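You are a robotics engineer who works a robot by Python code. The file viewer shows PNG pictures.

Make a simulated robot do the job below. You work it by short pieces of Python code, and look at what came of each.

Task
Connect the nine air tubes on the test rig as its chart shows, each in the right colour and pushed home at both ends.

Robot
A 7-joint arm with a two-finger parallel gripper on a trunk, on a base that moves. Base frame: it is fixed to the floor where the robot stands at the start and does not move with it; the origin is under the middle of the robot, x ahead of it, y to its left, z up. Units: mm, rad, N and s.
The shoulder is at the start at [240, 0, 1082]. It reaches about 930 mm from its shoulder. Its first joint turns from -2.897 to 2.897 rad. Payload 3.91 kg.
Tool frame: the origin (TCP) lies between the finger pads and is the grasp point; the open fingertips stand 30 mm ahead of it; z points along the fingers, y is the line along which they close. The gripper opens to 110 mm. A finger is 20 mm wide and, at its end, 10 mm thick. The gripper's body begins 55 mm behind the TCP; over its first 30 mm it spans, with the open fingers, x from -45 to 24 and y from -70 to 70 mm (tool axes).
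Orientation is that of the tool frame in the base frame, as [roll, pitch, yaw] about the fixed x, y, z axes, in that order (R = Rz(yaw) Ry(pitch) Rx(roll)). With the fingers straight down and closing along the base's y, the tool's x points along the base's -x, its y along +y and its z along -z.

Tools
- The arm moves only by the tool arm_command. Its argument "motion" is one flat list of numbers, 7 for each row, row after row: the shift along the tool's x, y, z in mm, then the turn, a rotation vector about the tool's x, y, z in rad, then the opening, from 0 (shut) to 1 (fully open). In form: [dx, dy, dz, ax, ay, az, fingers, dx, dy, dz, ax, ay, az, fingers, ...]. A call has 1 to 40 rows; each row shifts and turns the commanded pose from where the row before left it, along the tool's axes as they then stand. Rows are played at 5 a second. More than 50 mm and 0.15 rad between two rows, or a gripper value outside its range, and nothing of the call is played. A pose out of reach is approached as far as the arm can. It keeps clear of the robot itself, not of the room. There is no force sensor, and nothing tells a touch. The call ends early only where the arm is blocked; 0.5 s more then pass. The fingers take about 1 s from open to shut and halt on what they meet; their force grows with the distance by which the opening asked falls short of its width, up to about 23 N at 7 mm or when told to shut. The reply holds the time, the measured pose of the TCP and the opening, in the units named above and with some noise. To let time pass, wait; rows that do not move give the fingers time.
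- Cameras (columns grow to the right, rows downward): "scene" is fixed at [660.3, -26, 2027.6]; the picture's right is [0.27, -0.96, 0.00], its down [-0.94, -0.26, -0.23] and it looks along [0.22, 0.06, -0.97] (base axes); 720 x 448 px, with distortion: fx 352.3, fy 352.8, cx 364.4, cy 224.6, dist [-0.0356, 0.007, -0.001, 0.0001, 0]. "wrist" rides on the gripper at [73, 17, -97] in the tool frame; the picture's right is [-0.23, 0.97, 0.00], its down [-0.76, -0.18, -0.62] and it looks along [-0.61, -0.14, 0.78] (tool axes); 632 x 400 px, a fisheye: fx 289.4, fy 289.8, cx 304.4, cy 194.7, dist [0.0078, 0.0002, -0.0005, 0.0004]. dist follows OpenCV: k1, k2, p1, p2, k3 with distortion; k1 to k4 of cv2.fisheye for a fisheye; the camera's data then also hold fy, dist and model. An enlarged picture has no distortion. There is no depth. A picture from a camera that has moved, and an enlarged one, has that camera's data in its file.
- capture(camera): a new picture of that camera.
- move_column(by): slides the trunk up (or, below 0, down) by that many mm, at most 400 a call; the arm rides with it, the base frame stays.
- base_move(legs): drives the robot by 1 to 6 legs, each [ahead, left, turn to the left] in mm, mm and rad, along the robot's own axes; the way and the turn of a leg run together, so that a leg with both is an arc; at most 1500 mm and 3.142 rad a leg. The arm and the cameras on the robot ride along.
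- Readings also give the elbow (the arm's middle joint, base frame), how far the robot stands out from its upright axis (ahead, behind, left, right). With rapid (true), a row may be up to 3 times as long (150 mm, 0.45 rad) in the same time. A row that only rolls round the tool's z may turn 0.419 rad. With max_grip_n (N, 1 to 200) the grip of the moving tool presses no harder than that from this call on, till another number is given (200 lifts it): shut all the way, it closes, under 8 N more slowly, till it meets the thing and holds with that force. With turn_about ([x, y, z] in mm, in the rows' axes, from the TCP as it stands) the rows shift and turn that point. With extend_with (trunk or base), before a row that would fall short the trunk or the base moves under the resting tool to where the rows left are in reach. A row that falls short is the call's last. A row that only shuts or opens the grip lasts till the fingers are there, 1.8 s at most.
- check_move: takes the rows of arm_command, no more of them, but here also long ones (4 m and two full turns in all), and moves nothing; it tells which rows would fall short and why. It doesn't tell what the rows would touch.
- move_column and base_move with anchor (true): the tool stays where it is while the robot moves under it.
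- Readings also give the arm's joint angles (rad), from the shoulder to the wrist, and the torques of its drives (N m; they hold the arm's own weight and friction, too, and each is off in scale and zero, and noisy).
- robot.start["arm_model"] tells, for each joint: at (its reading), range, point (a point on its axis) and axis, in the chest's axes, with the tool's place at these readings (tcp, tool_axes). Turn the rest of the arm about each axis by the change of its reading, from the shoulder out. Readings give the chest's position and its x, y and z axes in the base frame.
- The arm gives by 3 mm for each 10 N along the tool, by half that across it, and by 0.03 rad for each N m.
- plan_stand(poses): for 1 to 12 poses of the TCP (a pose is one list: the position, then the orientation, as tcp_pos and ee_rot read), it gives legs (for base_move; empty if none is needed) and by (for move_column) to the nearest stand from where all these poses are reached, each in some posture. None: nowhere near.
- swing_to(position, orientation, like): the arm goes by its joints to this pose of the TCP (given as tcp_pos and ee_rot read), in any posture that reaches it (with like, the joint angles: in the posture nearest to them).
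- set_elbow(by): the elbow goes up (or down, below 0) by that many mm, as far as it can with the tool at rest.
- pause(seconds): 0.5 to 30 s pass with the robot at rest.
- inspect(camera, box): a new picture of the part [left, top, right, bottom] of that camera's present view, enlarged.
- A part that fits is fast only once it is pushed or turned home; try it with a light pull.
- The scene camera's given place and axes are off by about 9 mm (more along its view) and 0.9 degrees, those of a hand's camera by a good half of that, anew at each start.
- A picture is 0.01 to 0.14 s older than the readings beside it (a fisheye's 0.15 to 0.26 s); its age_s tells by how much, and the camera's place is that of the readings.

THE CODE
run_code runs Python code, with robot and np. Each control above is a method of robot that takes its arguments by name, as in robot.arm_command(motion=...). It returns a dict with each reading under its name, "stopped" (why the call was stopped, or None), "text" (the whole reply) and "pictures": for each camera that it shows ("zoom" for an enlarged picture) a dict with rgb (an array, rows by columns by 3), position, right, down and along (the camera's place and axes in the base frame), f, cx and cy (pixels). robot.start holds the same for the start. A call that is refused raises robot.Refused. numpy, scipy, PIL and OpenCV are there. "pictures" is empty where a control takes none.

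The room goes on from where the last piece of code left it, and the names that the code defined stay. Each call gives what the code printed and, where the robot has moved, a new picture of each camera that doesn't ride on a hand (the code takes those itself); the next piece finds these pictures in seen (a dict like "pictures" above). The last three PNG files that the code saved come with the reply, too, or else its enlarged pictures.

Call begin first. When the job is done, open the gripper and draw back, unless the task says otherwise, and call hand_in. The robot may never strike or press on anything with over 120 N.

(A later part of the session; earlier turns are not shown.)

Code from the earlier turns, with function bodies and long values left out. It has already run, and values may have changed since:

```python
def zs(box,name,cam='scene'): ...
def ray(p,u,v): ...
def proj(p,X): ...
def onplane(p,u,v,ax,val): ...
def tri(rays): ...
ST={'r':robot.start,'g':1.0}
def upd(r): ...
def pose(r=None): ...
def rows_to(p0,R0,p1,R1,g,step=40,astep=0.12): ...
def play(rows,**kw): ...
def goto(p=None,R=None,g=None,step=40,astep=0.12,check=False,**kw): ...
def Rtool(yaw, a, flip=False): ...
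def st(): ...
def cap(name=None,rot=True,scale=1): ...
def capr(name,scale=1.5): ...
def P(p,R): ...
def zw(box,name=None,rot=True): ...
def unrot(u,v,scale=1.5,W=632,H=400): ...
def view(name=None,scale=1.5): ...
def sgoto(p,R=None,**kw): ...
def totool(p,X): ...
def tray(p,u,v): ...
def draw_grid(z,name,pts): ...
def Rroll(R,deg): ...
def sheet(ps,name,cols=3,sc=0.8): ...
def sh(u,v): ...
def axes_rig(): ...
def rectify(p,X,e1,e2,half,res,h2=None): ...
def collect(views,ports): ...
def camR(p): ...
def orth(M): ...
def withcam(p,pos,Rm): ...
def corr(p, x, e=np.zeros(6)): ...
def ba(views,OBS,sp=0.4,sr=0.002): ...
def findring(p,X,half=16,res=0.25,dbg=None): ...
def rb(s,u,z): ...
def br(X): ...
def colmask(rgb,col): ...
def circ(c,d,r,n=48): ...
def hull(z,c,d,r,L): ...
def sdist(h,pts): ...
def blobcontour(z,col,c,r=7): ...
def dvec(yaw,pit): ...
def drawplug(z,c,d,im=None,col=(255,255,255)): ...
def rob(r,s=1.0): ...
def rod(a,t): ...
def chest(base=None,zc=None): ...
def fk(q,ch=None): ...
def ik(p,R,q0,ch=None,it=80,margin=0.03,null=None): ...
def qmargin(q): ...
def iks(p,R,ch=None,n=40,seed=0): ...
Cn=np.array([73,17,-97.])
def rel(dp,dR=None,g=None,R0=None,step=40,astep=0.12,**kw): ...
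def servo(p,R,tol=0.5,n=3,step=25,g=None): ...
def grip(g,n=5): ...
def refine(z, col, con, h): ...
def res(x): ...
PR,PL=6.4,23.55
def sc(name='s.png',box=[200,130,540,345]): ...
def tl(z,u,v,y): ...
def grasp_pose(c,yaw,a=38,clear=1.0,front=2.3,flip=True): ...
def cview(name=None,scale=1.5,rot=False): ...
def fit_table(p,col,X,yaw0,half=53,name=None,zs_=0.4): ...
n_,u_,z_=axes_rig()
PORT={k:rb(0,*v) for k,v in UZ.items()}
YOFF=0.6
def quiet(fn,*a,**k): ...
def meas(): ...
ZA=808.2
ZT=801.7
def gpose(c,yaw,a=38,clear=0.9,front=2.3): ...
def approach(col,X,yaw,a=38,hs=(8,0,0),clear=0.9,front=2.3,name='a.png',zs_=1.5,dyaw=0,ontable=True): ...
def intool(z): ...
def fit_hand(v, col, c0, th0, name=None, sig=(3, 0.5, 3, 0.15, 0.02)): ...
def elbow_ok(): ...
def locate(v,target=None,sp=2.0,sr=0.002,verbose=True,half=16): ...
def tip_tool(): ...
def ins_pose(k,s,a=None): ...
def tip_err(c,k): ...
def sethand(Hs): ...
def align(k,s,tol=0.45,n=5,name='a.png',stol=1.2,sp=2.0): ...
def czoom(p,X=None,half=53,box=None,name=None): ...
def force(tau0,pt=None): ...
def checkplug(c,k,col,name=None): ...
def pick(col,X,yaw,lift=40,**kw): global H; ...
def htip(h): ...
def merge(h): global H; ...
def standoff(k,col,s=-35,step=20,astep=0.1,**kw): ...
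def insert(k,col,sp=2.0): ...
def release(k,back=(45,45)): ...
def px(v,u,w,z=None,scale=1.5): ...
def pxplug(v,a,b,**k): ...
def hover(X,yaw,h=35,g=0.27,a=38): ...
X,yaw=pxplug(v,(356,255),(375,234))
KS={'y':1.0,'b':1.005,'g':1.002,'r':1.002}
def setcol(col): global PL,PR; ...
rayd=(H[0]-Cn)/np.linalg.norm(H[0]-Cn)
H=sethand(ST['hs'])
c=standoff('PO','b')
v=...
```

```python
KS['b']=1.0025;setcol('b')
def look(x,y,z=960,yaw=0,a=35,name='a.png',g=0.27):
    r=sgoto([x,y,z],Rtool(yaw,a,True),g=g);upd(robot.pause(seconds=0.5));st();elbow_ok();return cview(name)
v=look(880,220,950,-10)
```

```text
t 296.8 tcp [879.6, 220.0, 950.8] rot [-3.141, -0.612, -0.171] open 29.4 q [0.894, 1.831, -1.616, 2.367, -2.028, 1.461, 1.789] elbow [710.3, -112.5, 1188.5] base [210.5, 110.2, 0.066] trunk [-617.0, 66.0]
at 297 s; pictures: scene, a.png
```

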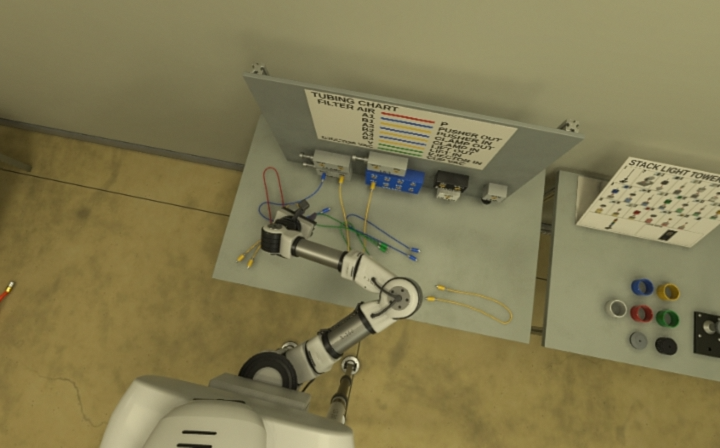

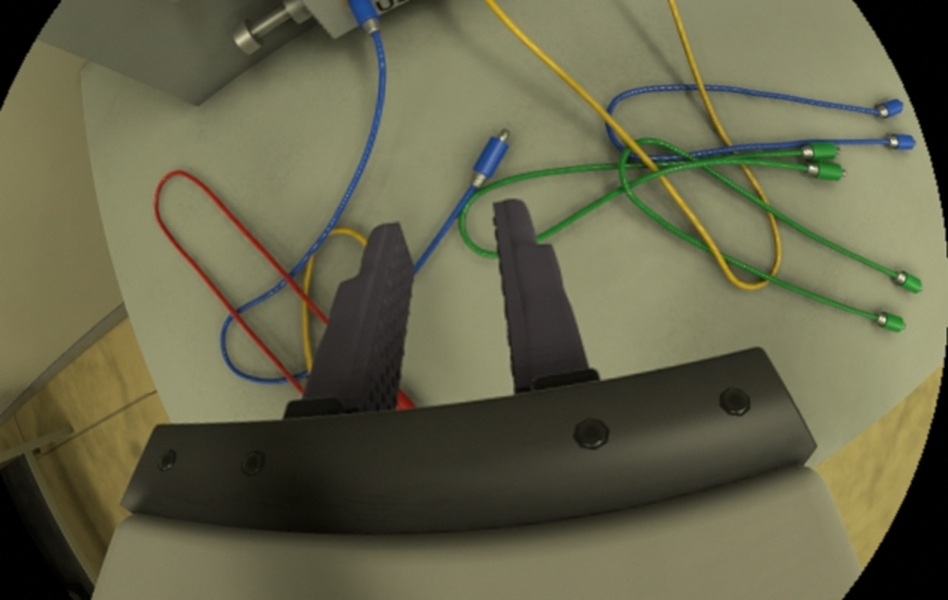

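```python
X,yaw=pxplug(v,(491,156),(505,131));print(X,yaw)
hover(X,yaw,h=20,g=0.22);v=cview();ff=fit_table(v,'b',X,yaw,half=75,name='a.png')
```

```text
[948.305 190.477 808.2  ] -49.046603898521106
t 298.9 tcp [939.7, 203.8, 851.5] rot [3.138, -0.658, -0.852] open 24.3 q [0.611, 1.648, -1.868, 1.981, -2.107, 1.719, 2.32] elbow [772.7, -34.6, 1122.5] base [210.5, 110.2, 0.066] trunk [-617.0, 66.0]
plug [946.435 191.059 808.281] yaw -49.7 pitch -1.0 med 0.66 n 494/494
at 299 s; pictures: scene, a.png
```

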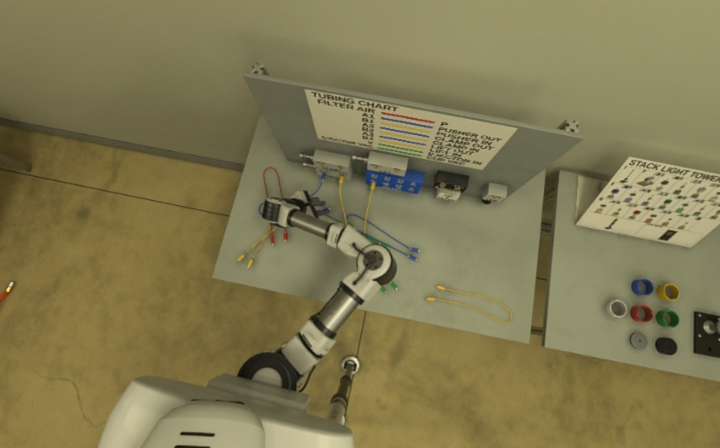

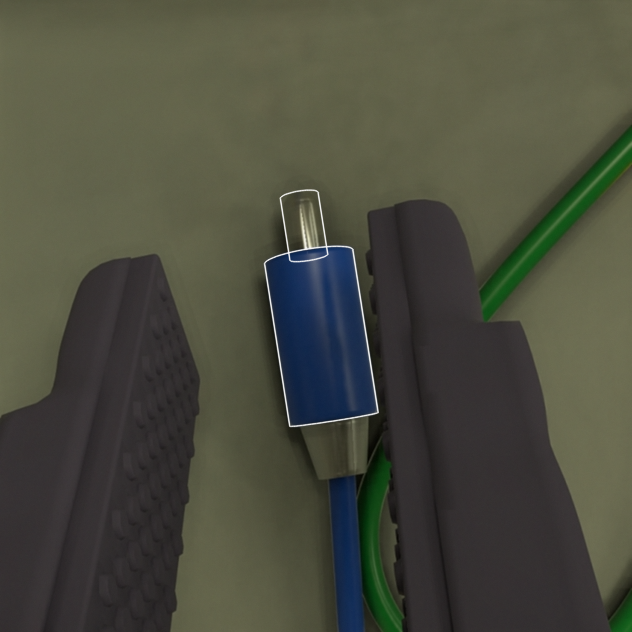

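```python
def sweep(col,X,yaw,fwd=16,g=0.2,wide=0.27):
    v=cview();ff=fit_table(v,col,[X[0],X[1],ZA],yaw,zs_=1.0);gp,gR=gpose(ff[0],ff[1],clear=1.5);h=dvec(np.radians(ff[1]),0)
    rel(gp+h*fwd+[0,0,12]-v['tcp'],gR@v['R'].T,R0=v['R'],step=10,g=g);upd(robot.pause(seconds=0.5))
    v=cview();ff=fit_table(v,col,[ff[0][0],ff[0][1],ZA],yaw,zs_=1.0);gp,gR=gpose(ff[0],ff[1],clear=1.5)
    rel(gp+h*fwd-v['tcp'],R0=v['R'],step=6)
    rel(-h*(fwd+3),R0=v['R'],step=4,g=wide);rel(h*3+[0,0,4],R0=v['R'],step=6);upd(robot.pause(seconds=0.5))
    return ff
ff=sweep('b',X,yaw,g=0.2,wide=0.24)
v=cview();ff=fit_table(v,'b',ff[0],ff[1],half=75,name='c.png')
```

```text
plug [946.254 191.031 808.702] yaw -49.5 pitch -0.7 med 0.40 n 500/722
plug [947.464 190.686 809.053] yaw -51.0 pitch 5.6 med 0.61 n 615/760
plug [946.896 190.763 809.129] yaw -49.9 pitch 0.1 med 0.55 n 526/536
at 304 s; pictures: scene, c.png
```

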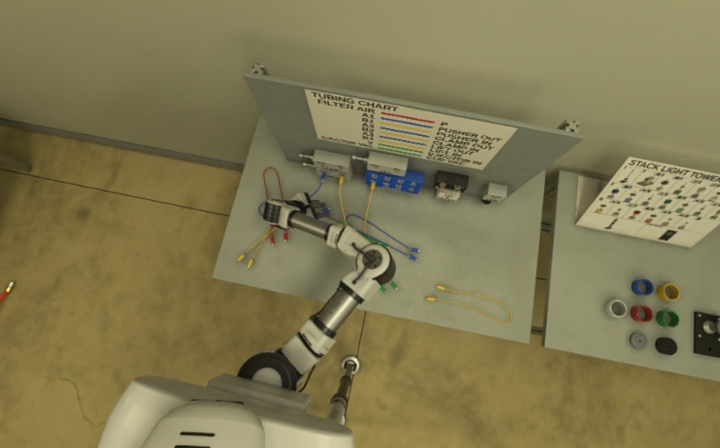

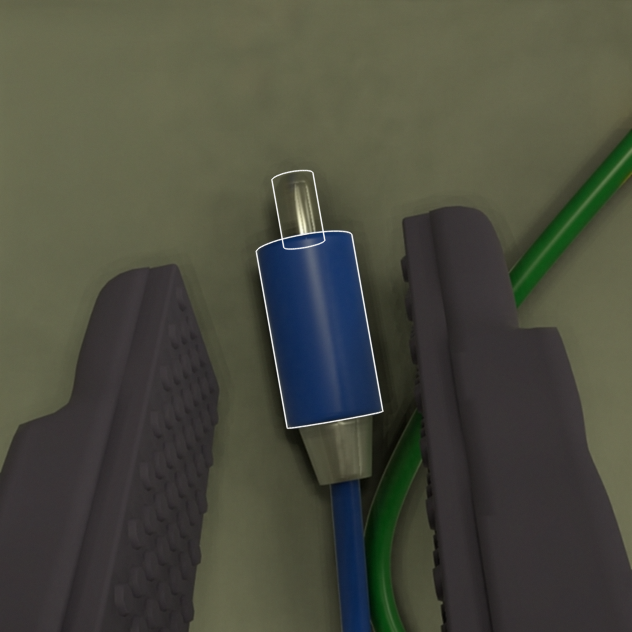

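```python
def sweep(col,X,yaw,fwd=16,g=0.19):
    v=cview();ff=fit_table(v,col,[X[0],X[1],ZA],yaw,zs_=1.0);gp,gR=gpose(ff[0],ff[1]);h=dvec(np.radians(ff[1]),0)
    rel([0,0,6],R0=v['R'],step=10)
    rel(gp+h*fwd+[0,0,9]-v['tcp']-[0,0,6],R0=v['R'],step=10,g=g);upd(robot.pause(seconds=0.5))
    v=cview();gp[2]=ZT+0.9+30*np.cos(np.radians(38))+10*np.sin(np.radians(38))+0.5
    rel(gp+h*fwd-v['tcp'],R0=v['R'],step=6)
    rel(-h*fwd,R0=v['R'],step=3);upd(robot.pause(seconds=0.5))
    return ff
ff=sweep('b',ff[0],ff[1])
v=cview();ff=fit_table(v,'b',ff[0],ff[1],half=75,name='c.png',zs_=2);print(gpose(ff[0],ff[1])[0]-v['tcp'])
```

```text
plug [946.884 190.712 808.741] yaw -49.7 pitch -0.2 med 0.34 n 553/783
plug [944.222 189.081 808.729] yaw -50.2 pitch 1.6 med 0.24 n 422/554
[-2.038 -0.941  1.095]
at 309 s; pictures: scene, c.png
```

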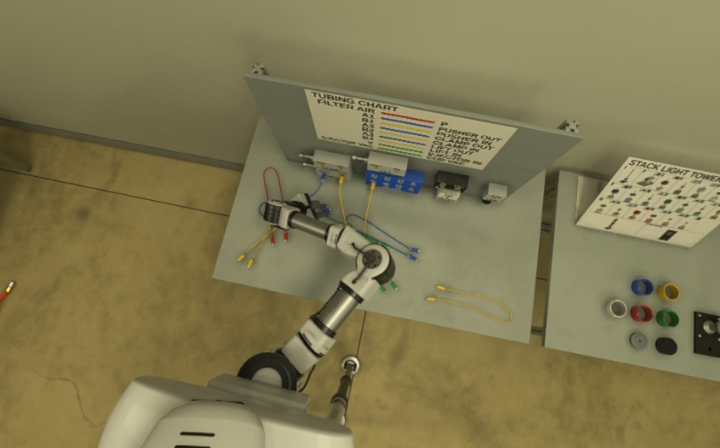

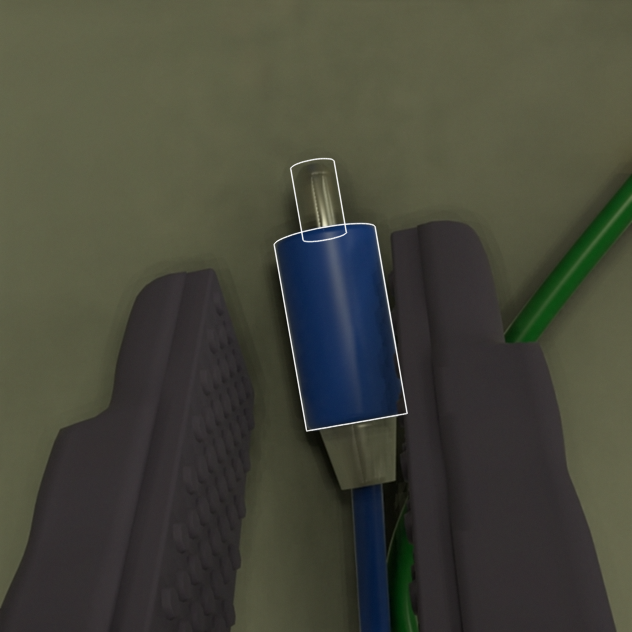

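```python
pick('b',ff[0],ff[1],hs=(),lift=70);v=cview('c.png')
```

```text
plug [944.299 189.068 808.292] yaw -50.3 pitch 1.3 med 0.44 n 374/811
left [-1.922 -0.924  0.658] ang 0.006
pre [-1.563  2.784 28.595] th 53.4 tip [15.142  2.902 40.994]
opening 11.5
in hand [-1.867  0.441 29.166] th 52.2 side 0.8 med 0.27 n 299/777 tip [14.571  0.742 41.915]
H tip [14.953  0.617 41.302] th 53.0
at 312 s; pictures: scene, a.png, b.png, c.png
```

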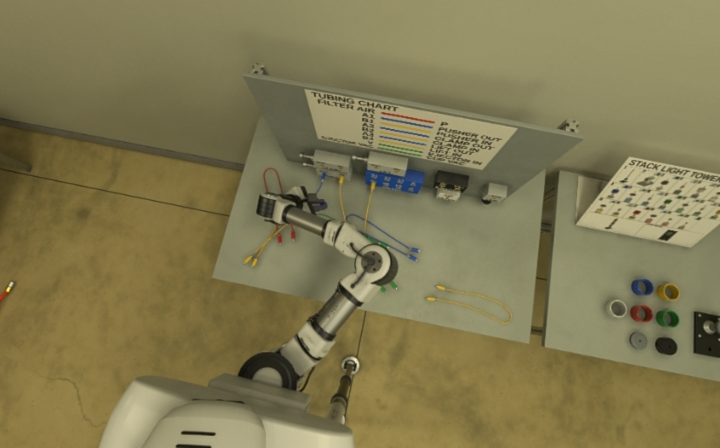

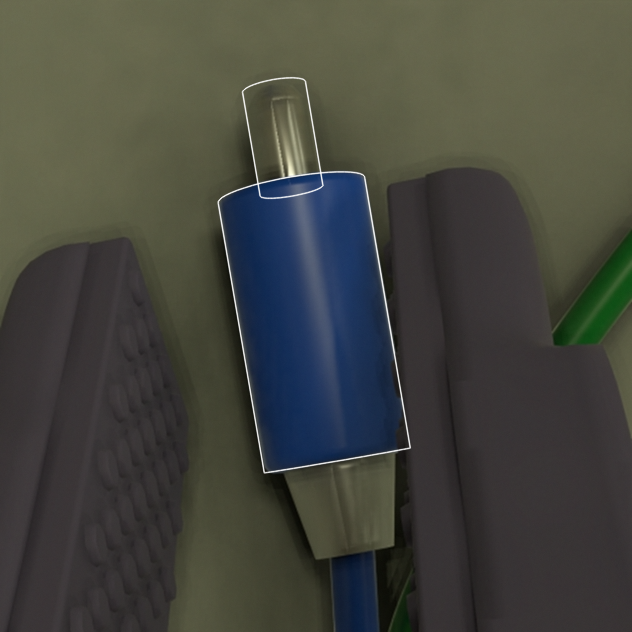

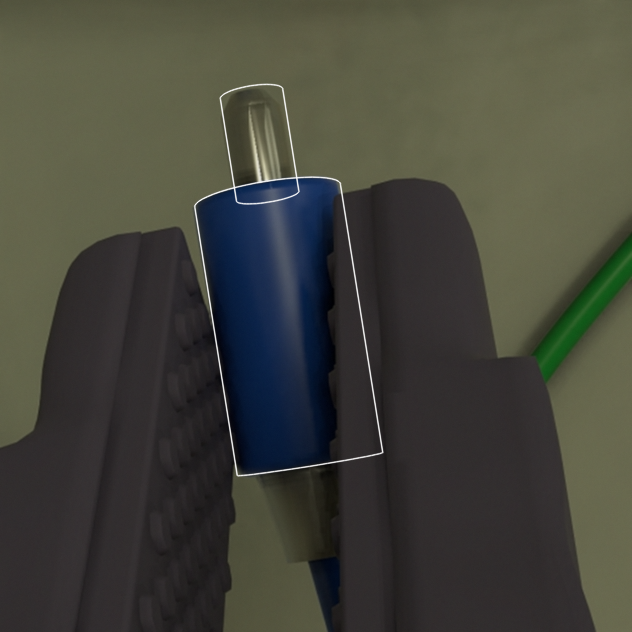

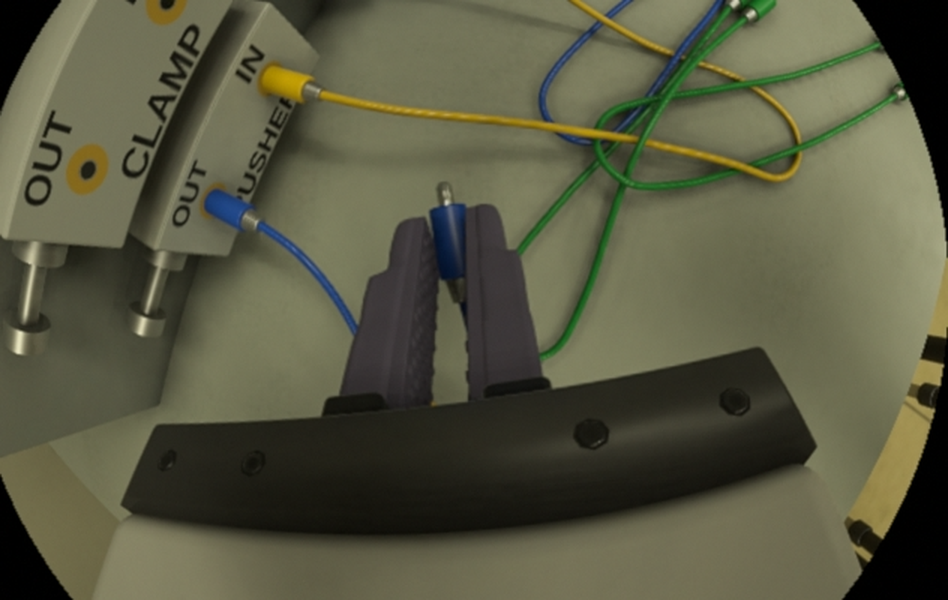

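```python
rel([0,0,35],step=15)
c=standoff('A1','b');sc('c.png')
```

```text
t 316.6 tcp [1005.6, 49.2, 934.4] rot [3.134, -0.652, 0.088] open 11.5 q [1.239, 1.836, -1.756, 2.025, -1.965, 0.857, 0.991] elbow [616.5, -183.7, 1193.2] base [210.5, 110.2, 0.066] trunk [-617.0, 66.0]
in hand [-2.11   0.43  29.427] th 51.6 side 1.3 med 0.28 n 303/780 tip [14.192  0.89  42.344]
H tip [14.764  0.685 41.563] th 52.7
rings [('A1', 0.02, 9.03), ('A2', 0.03, 9.08), ('A3', 0.02, 9.08), ('V', 0.38, 9.02), ('B2', 0.13, 9.08), ('P', 0.5, 9.02), ('CI', 0.65, 8.96)] shift [ 0.764  0.168 -0.786] [-0.989 -1.175 -1.744]
(array([-34.138,   1.644,   0.611]), array([-0.655, -0.017]))
at 317 s; pictures: scene, a.png, b.png, c.png
```

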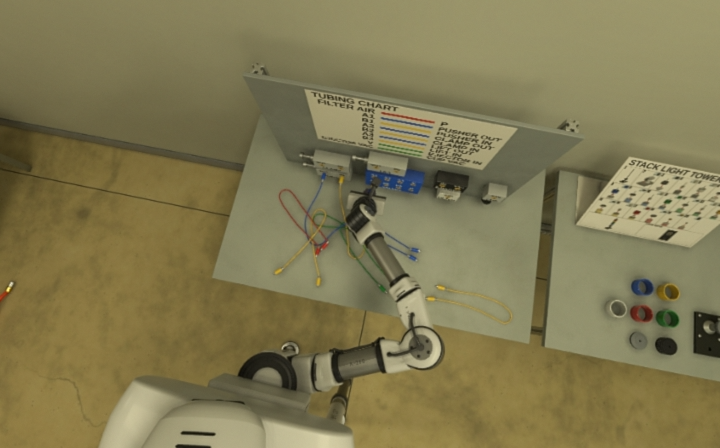

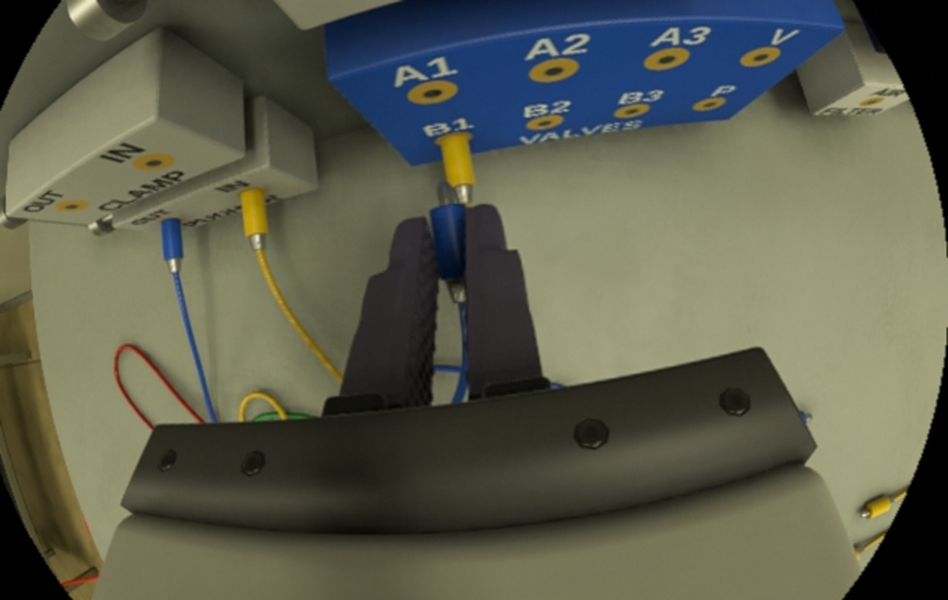

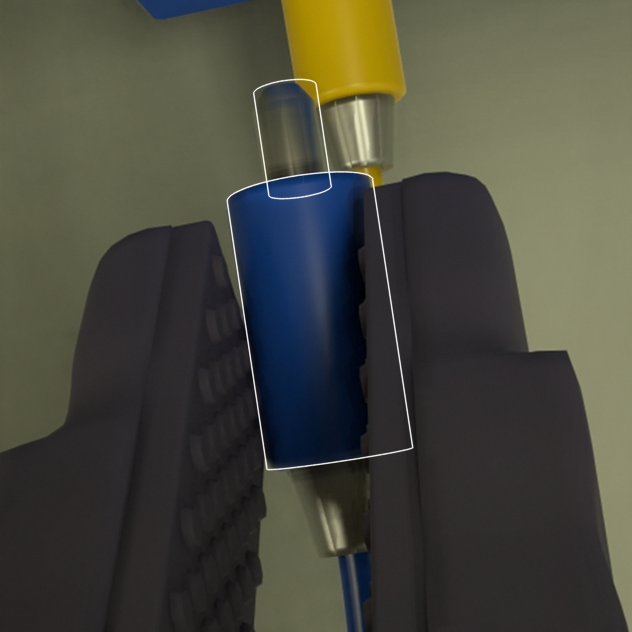

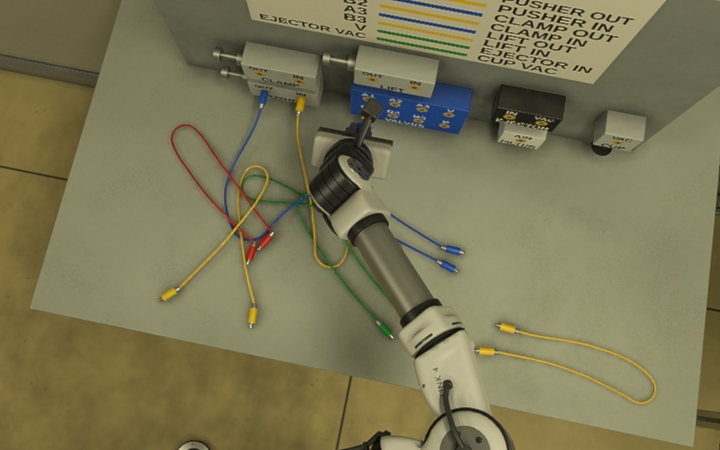

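```python
if insert('A1','b'):
    v=release('A1')
    sgoto([800,-350,1050],Rtool(0,35,True));st()
    Z=zs([240,165,440,320],'c.png')
```

```text
tip [-34.144   1.642   0.626] ang [-0.651 -0.016]
tip [-15.012  -0.997   0.247] ang [-0.618  0.009]
tip [-15.013  -1.008   0.225] ang [-0.591  0.002]
tip [-4.062 -0.314  0.083] ang [-0.597 -0.055]
cmd 5.5 tip [ 2.798 -0.199  0.391] (joints [ 2.537 -0.135  0.054] ) F [ 6.013  1.536 -0.444]
cmd 11.0 tip [ 8.113 -0.333  0.268] (joints [ 7.67   0.402 -0.534] ) F [ 9.98   0.948 -0.799]
cmd 15.0 tip [ 8.873 -0.341  0.256] (joints [ 8.429  1.838 -0.222] ) F [15.841  0.127 -0.77 ]
cmd 6.1 tip [ 8.815 -0.321  0.589] (joints [8.586 0.592 0.647] ) F [-4.535  1.76  -0.561]
HELD
opening 24.4
t 332.5 tcp [801.6, -350.8, 1054.1] rot [-3.136, -0.61, 0.004] open 24.4 q [2.0, 1.709, -1.389, 1.63, -1.237, 1.159, -0.311] elbow [354.9, -220.2, 1158.8] base [210.5, 110.2, 0.066] trunk [-617.0, 66.0]
at 332 s; pictures: scene, a.png, b.png, c.png
```

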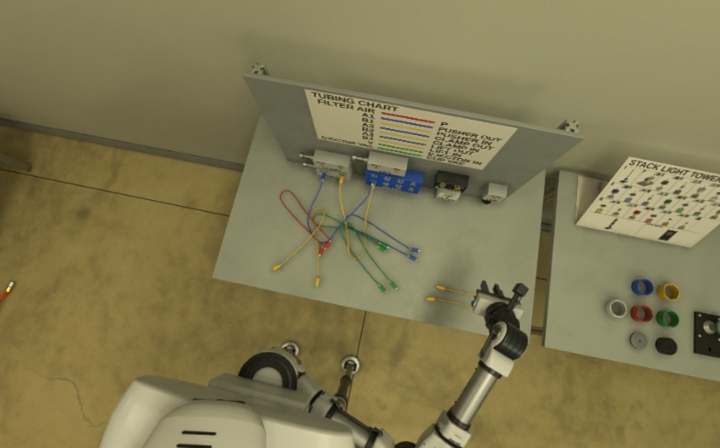

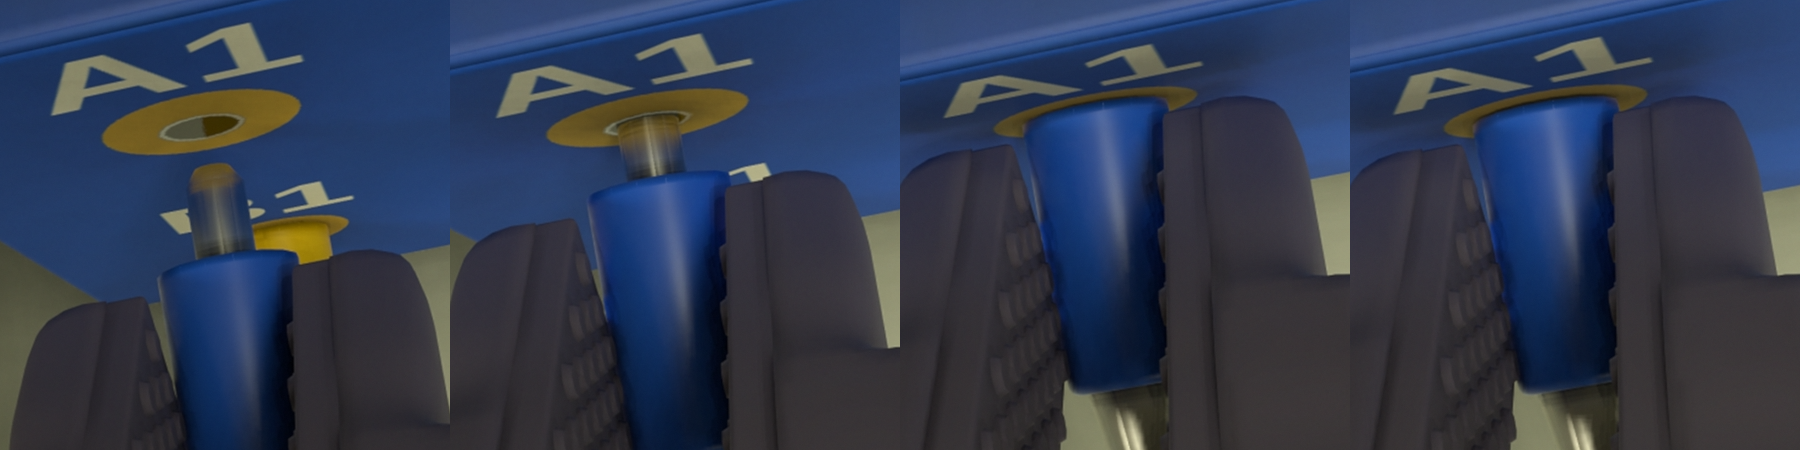

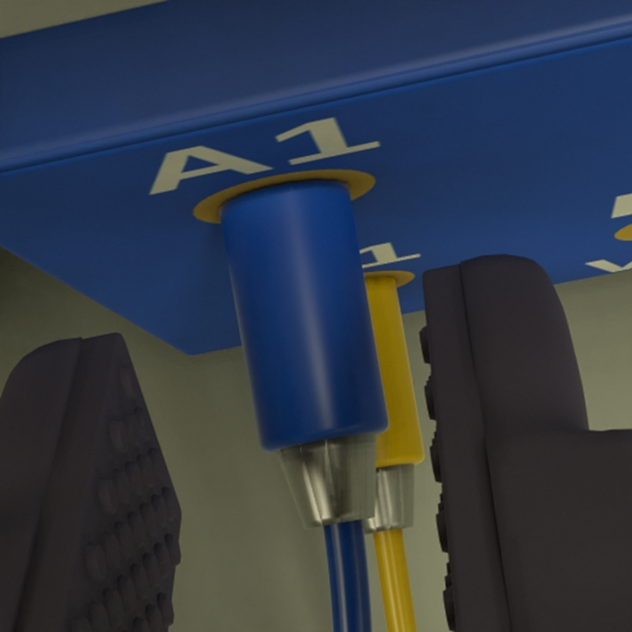

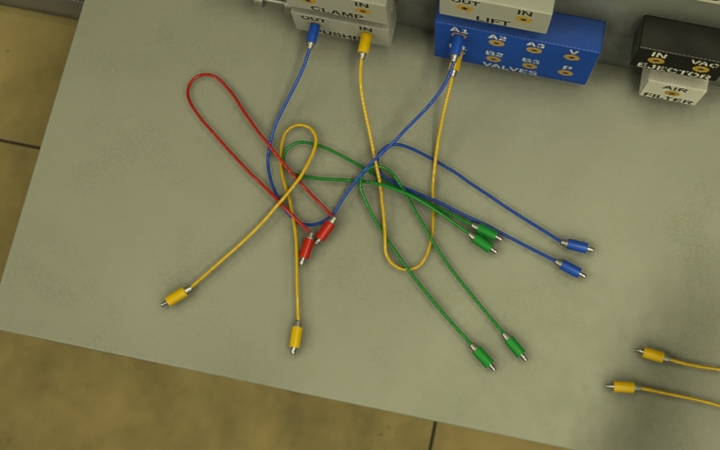

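```python
sgoto([850,0,1020],Rtool(60,20,True))
v1=look(800,190,930,80,20,name=None)
z1=czoom(v1,[830,230,805],half=110,name='a.png')
v2=look(850,40,950,80,20,name=None)
z2=czoom(v2,[860,90,805],half=100,name='b.png')
```

```text
t 337.1 tcp [799.9, 191.4, 928.9] rot [3.14, -0.346, 1.395] open 29.6 q [1.25, 1.751, -1.578, 2.36, -1.363, 1.103, -0.257] elbow [615.2, -190.5, 1165.9] base [210.5, 110.2, 0.066] trunk [-617.0, 66.0]
t 339.1 tcp [847.9, 37.1, 950.5] rot [-3.14, -0.349, 1.398] open 29.6 q [1.499, 1.695, -1.527, 2.098, -1.199, 1.288, -0.771] elbow [531.6, -226.0, 1148.0] base [210.5, 110.2, 0.066] trunk [-617.0, 66.0]
at 339 s; pictures: scene, a.png, b.png
```

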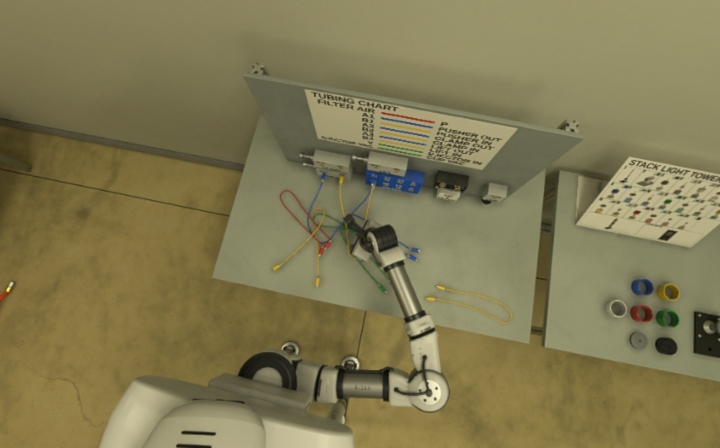

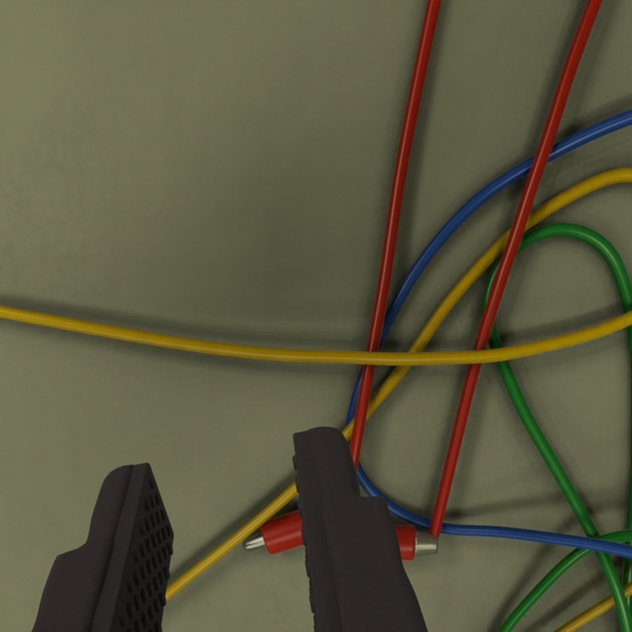

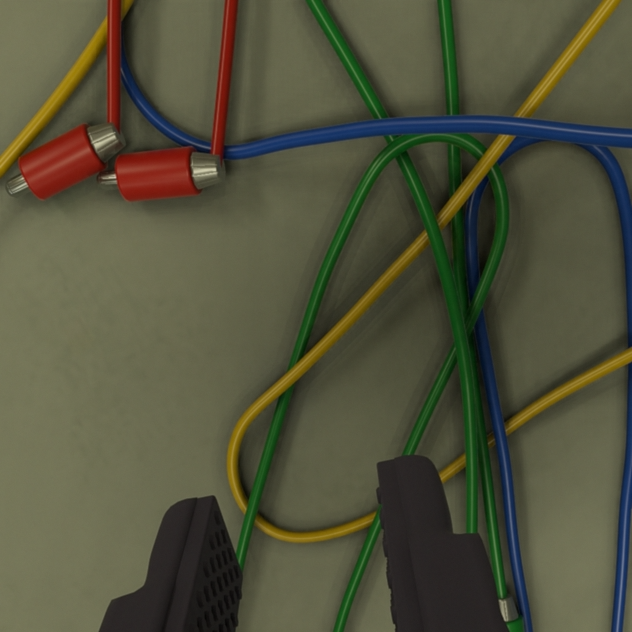

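```python
SOFF=np.zeros(3)
def spx(Z,a,b=None):
    A=onplane(Z,*a,2,ZA)+SOFF
    if b is None:return A
    B=onplane(Z,*b,2,ZA)+SOFF;return A,np.degrees(np.arctan2(*(B-A)[[1,0]]))
for k,uv in [('PO',(313,36)),('PI',(364,43)),('A1',(457,46))]:
    X=PORT[k]-n_*12;print(k,X-onplane(Z,*uv,2,X[2]))
X,yaw=spx(Z,(176,297),(162,305));print(X,yaw)
setcol('y')
sgoto([790,250,960],Rtool(120,30,True))
hover(X,yaw,h=60);v=cview('a.png')
```

```text
PO [-6.343 -6.112  0.   ]
PI [-8.856 -7.207  0.   ]
A1 [-5.714 -4.242  0.   ]
[712.358 305.171 808.2  ] 135.97301526142675
t 342.7 tcp [724.1, 294.3, 890.8] rot [3.138, -0.658, 2.374] open 29.6 q [0.969, 1.435, -1.648, 2.239, -1.141, 1.272, -1.121] elbow [700.1, -133.4, 1048.3] base [210.5, 110.2, 0.066] trunk [-617.0, 66.0]
at 343 s; pictures: scene, a.png
```

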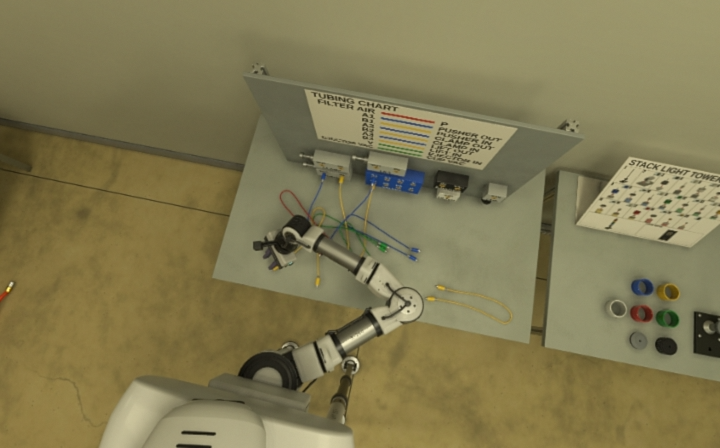

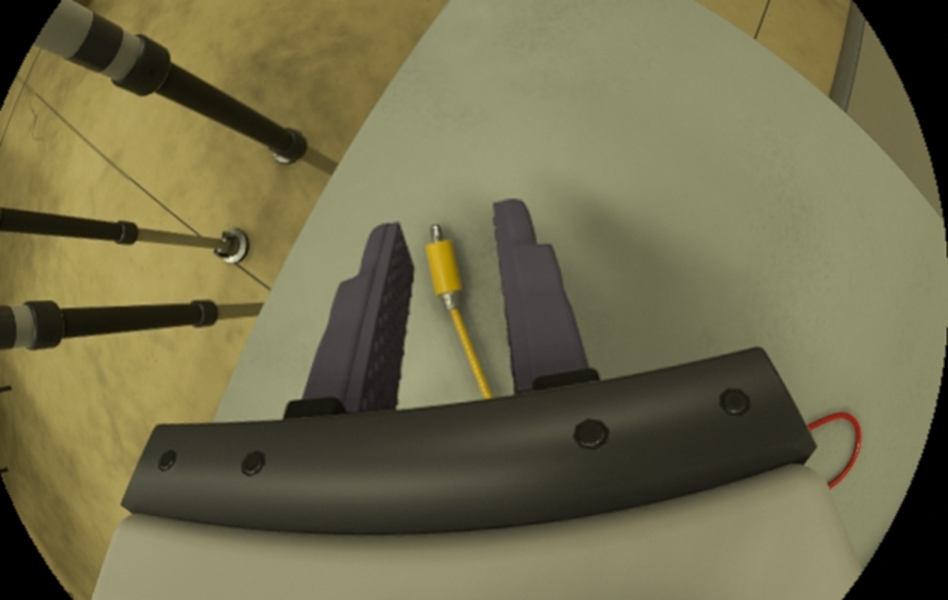

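```python
SOFF=np.array([-4,-5,0.])
X,yaw=pxplug(v,(443,266),(436,226));print(X,yaw)
if pick('y',X,yaw,lift=60,hs=(15,0,0)):
    sgoto([780,300,1000],Rtool(100,38,True),step=20,astep=0.1)
    sgoto([880,230,1020],Rtool(30,38,True),step=20,astep=0.1);st()
    c=standoff('CI','y',s=-50);sc('c.png')
```

```text
[705.488 294.061 808.2  ] 136.19526235074773
plug [706.607 293.619 808.522] yaw 138.4 pitch -0.6 med 0.09 n 410/426
plug [706.388 293.788 808.257] yaw 137.9 pitch 0.8 med 0.18 n 401/723
plug [706.27  293.161 808.279] yaw 137.9 pitch 1.9 med 0.30 n 417/681
plug [706.42  292.985 808.243] yaw 138.0 pitch 1.7 med 0.27 n 405/669
left [0.116 0.311 0.115] ang 0.008
pre [-1.445  1.05  29.435] th 53.7 tip [15.292  1.214 41.742]
opening 11.9
in hand [-1.928  0.515 30.148] th 52.5 side 0.2 med 0.44 n 288/744 tip [14.553  0.592 42.796]
H tip [15.047  0.566 42.094] th 53.3
t 354.9 tcp [879.9, 231.1, 1018.6] rot [-3.141, -0.664, 0.527] open 11.9 q [1.166, 1.897, -1.445, 2.379, -1.784, 0.967, 0.948] elbow [632.7, -165.6, 1223.2] base [210.5, 110.2, 0.066] trunk [-617.0, 66.0]
t 357.3 tcp [979.5, 159.0, 955.2] rot [-3.141, -0.635, 0.085] open 11.9 q [1.061, 1.826, -1.663, 2.128, -2.009, 1.073, 1.232] elbow [664.8, -149.7, 1191.5] base [210.5, 110.2, 0.066] trunk [-617.0, 66.0]
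in hand [-1.718  0.674 29.491] th 52.8 side -0.2 med 0.41 n 284/759 tip [14.837  0.617 42.043]
H tip [14.994  0.579 42.081] th 53.2
rings [('A2', 0.24, 8.95), ('CO', 0.06, 9.05), ('CI', 0.12, 9.09)] shift [0.467 0.522 0.056] [-0.077  0.602 -0.901]
(array([-50.498,   1.015,   0.937]), array([-0.002, -0.456]))
at 357 s; pictures: scene, a.png, b.png, c.png
```

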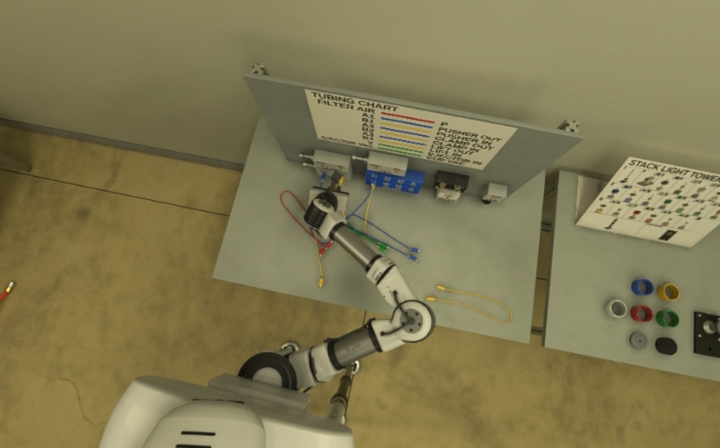

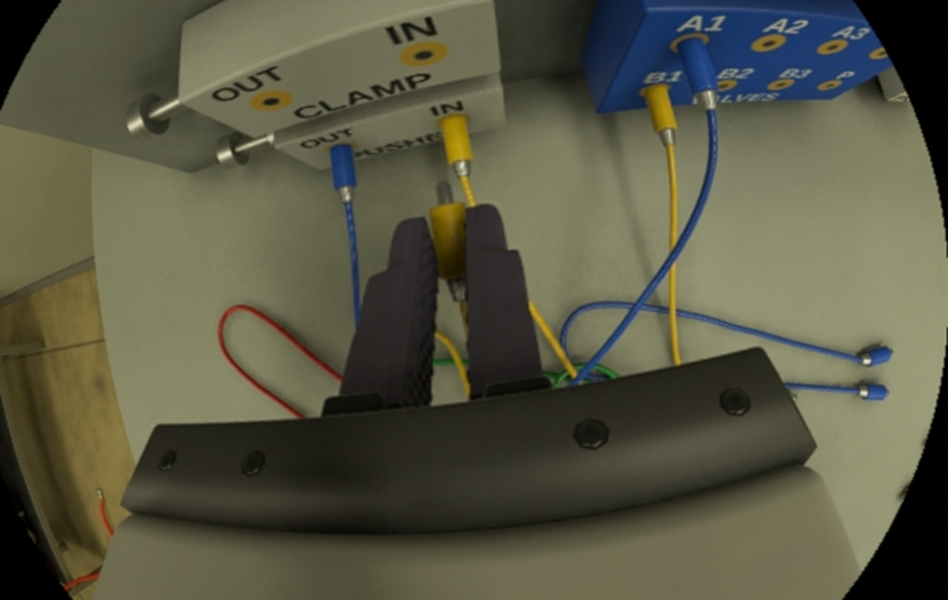

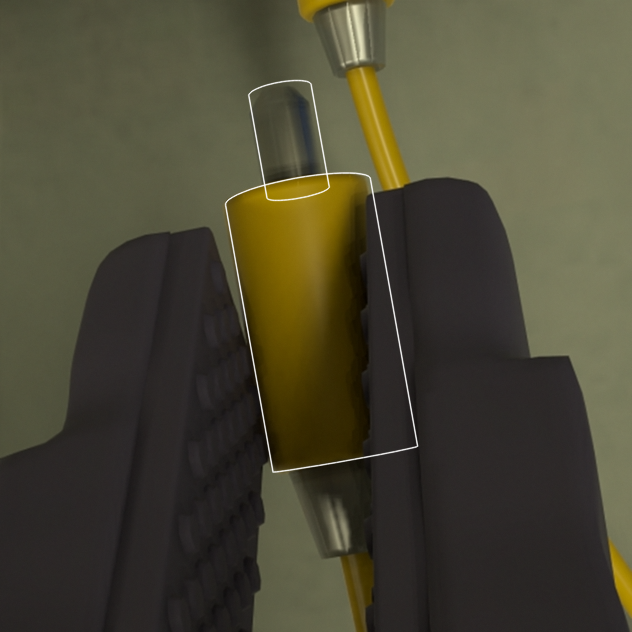

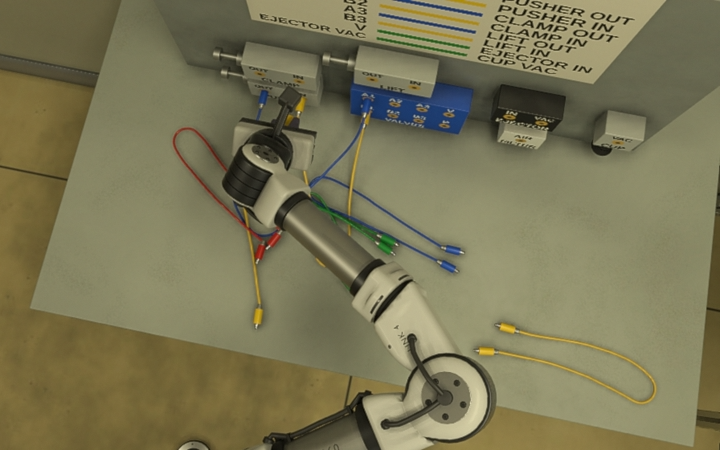

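```python
if insert('CI','y'):
    v=release('CI')
    sgoto([850,200,1030],Rtool(70,30,True))
    v1=look(800,200,950,110,25,name='c.png')
```

```text
tip [-50.499   1.014   0.94 ] ang [-0.003 -0.456]
tip [-15.004  -0.987   0.285] ang [ 0.078 -0.49 ]
tip [-15.006  -0.99    0.294] ang [ 0.078 -0.49 ]
tip [-3.159 -0.17   0.327] ang [ 0.054 -0.46 ]
cmd 5.5 tip [ 3.034 -0.185  0.27 ] (joints [ 3.073 -0.051  0.574] ) F [ 6.828  0.189 -0.254]
cmd 11.0 tip [6.085 0.14  0.476] (joints [ 5.402  1.299 -0.928] ) F [10.166 -0.487  0.004]
cmd 15.0 tip [ 8.457 -0.106  0.284] (joints [ 7.582  1.43  -2.03 ] ) F [14.098 -0.696 -0.154]
cmd 5.7 tip [ 8.436 -0.865 -0.217] (joints [ 7.474 -1.974  0.046] ) F [-9.825 -1.669  2.084]
HELD
opening 24.0
t 376.1 tcp [799.6, 199.0, 950.6] rot [-3.137, -0.44, 1.912] open 30.0 q [1.189, 1.557, -1.464, 2.222, -1.192, 1.367, -0.836] elbow [637.1, -185.7, 1099.7] base [210.5, 110.2, 0.066] trunk [-617.0, 66.0]
at 376 s; pictures: scene, a.png, b.png, c.png
```

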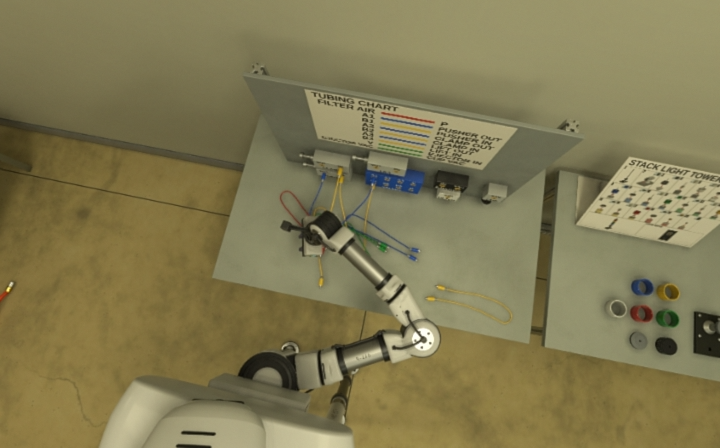

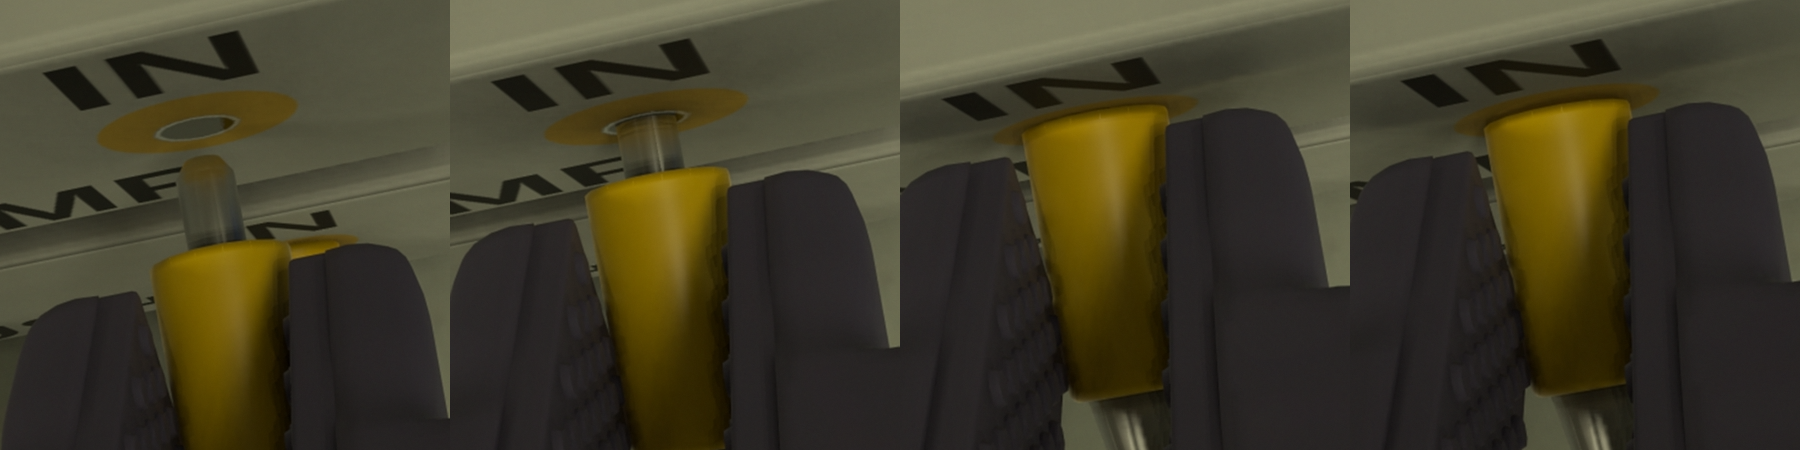

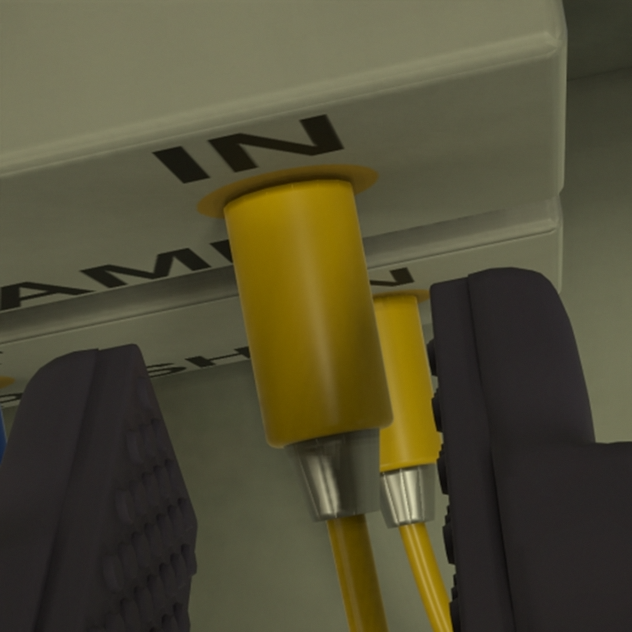

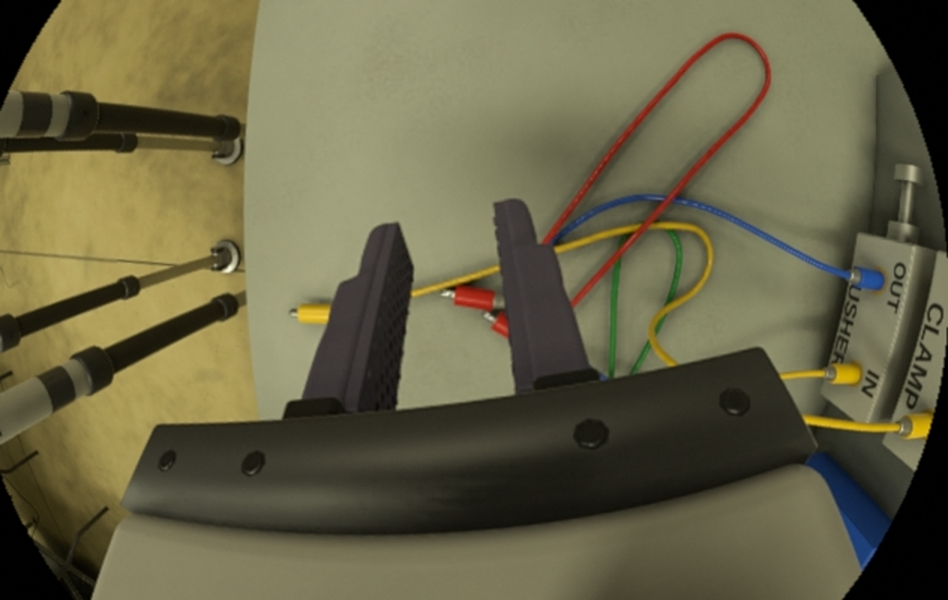

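```python
XA=px(v1,750,42,z=ZT+2.5);XL=px(v1,690,65,z=ZT+2.5);XR=px(v1,760,100,z=ZT+2.5);print(XA,XL,XR,px(v1,520,300))
def tube_pose(X,yaw,a,clear=0.4,flip=True):
    R=Rtool(yaw,a,flip);ar=np.radians(a);h=dvec(np.radians(yaw),0)
    h0=30*np.sin(ar)-10*np.cos(ar) if a>3 else 0
    p=np.array([X[0],X[1],0])-h*(h0+(1 if a>3 else 0))-R[:,1]*YOFF;p[2]=ZT+clear+30*np.cos(ar)+10*np.sin(ar);return p,R
tp,tR=tube_pose(XA,130,25)
sgoto([900,320,960],tR)
sgoto(tp+[0,0,20],tR,g=0.2);upd(robot.pause(seconds=0.5));st()
v=cview('a.png');z=czoom(v,XA,half=75,name='b.png')
```

```text
[960.439 362.949 804.2  ] [916.51  331.043 804.2  ] [971.663 323.822 804.2  ] [832.529 163.046 808.2  ]
t 379.2 tcp [964.7, 356.4, 855.7] rot [-3.141, -0.431, 2.27] open 21.7 q [0.476, 1.449, -1.585, 1.393, -1.271, 1.421, -1.328] elbow [789.3, 8.7, 1056.3] base [210.5, 110.2, 0.066] trunk [-617.0, 66.0]
at 379 s; pictures: scene, a.png, b.png
```

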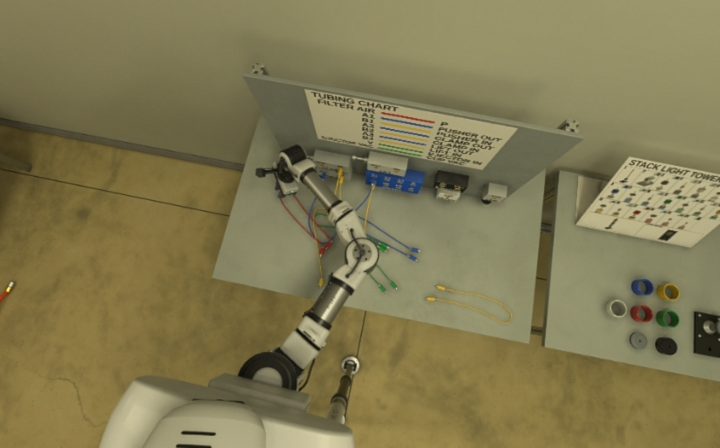

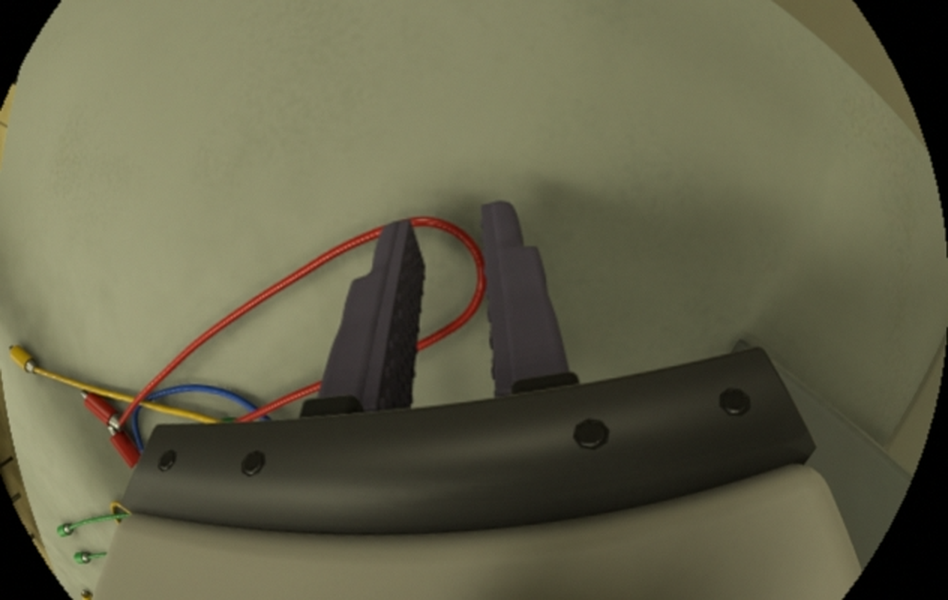

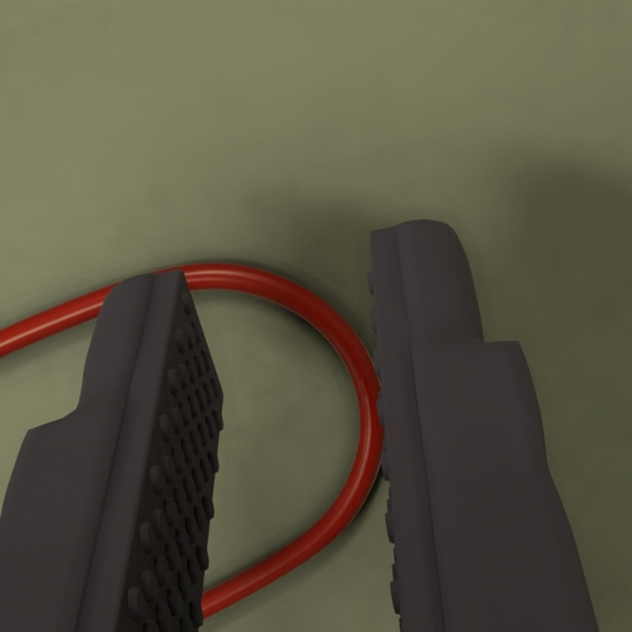

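```python
XA=onplane(z,369,385,2,ZT+2.5);print(XA)
tp,tR=tube_pose(XA,130,25)
rel(tp+[0,0,5]-v['tcp'],R0=v['R'],step=8);upd(robot.pause(seconds=0.5));v=cview()
print(tp-v['tcp'],ST['r']['tcp_pos'])
tau0=np.array(ST['r']['joint torques'])
rel(tp-v['tcp'],R0=v['R'],step=3);upd(robot.pause(seconds=0.5));v=cview();print(tp-v['tcp'],force(tau0,v['tcp']))
grip(0,3);v=cview();czoom(v,XA,half=75,name='a.png')
rel([0,0,40],step=10);upd(robot.pause(seconds=0.5));v=cview('c.png');czoom(v,XA+[0,0,40],half=75,name='b.png');print(ST['r']['opening'])
```

```text
[971.279 359.73  804.2  ]
[ 0.787 -1.7   -6.159] [972.0, 356.7, 837.1]
[ 0.118 -0.499  0.494] [ 0.01  -0.509 -2.273]
opening 3.0
3.0
at 385 s; pictures: scene, a.png, c.png, b.png
```

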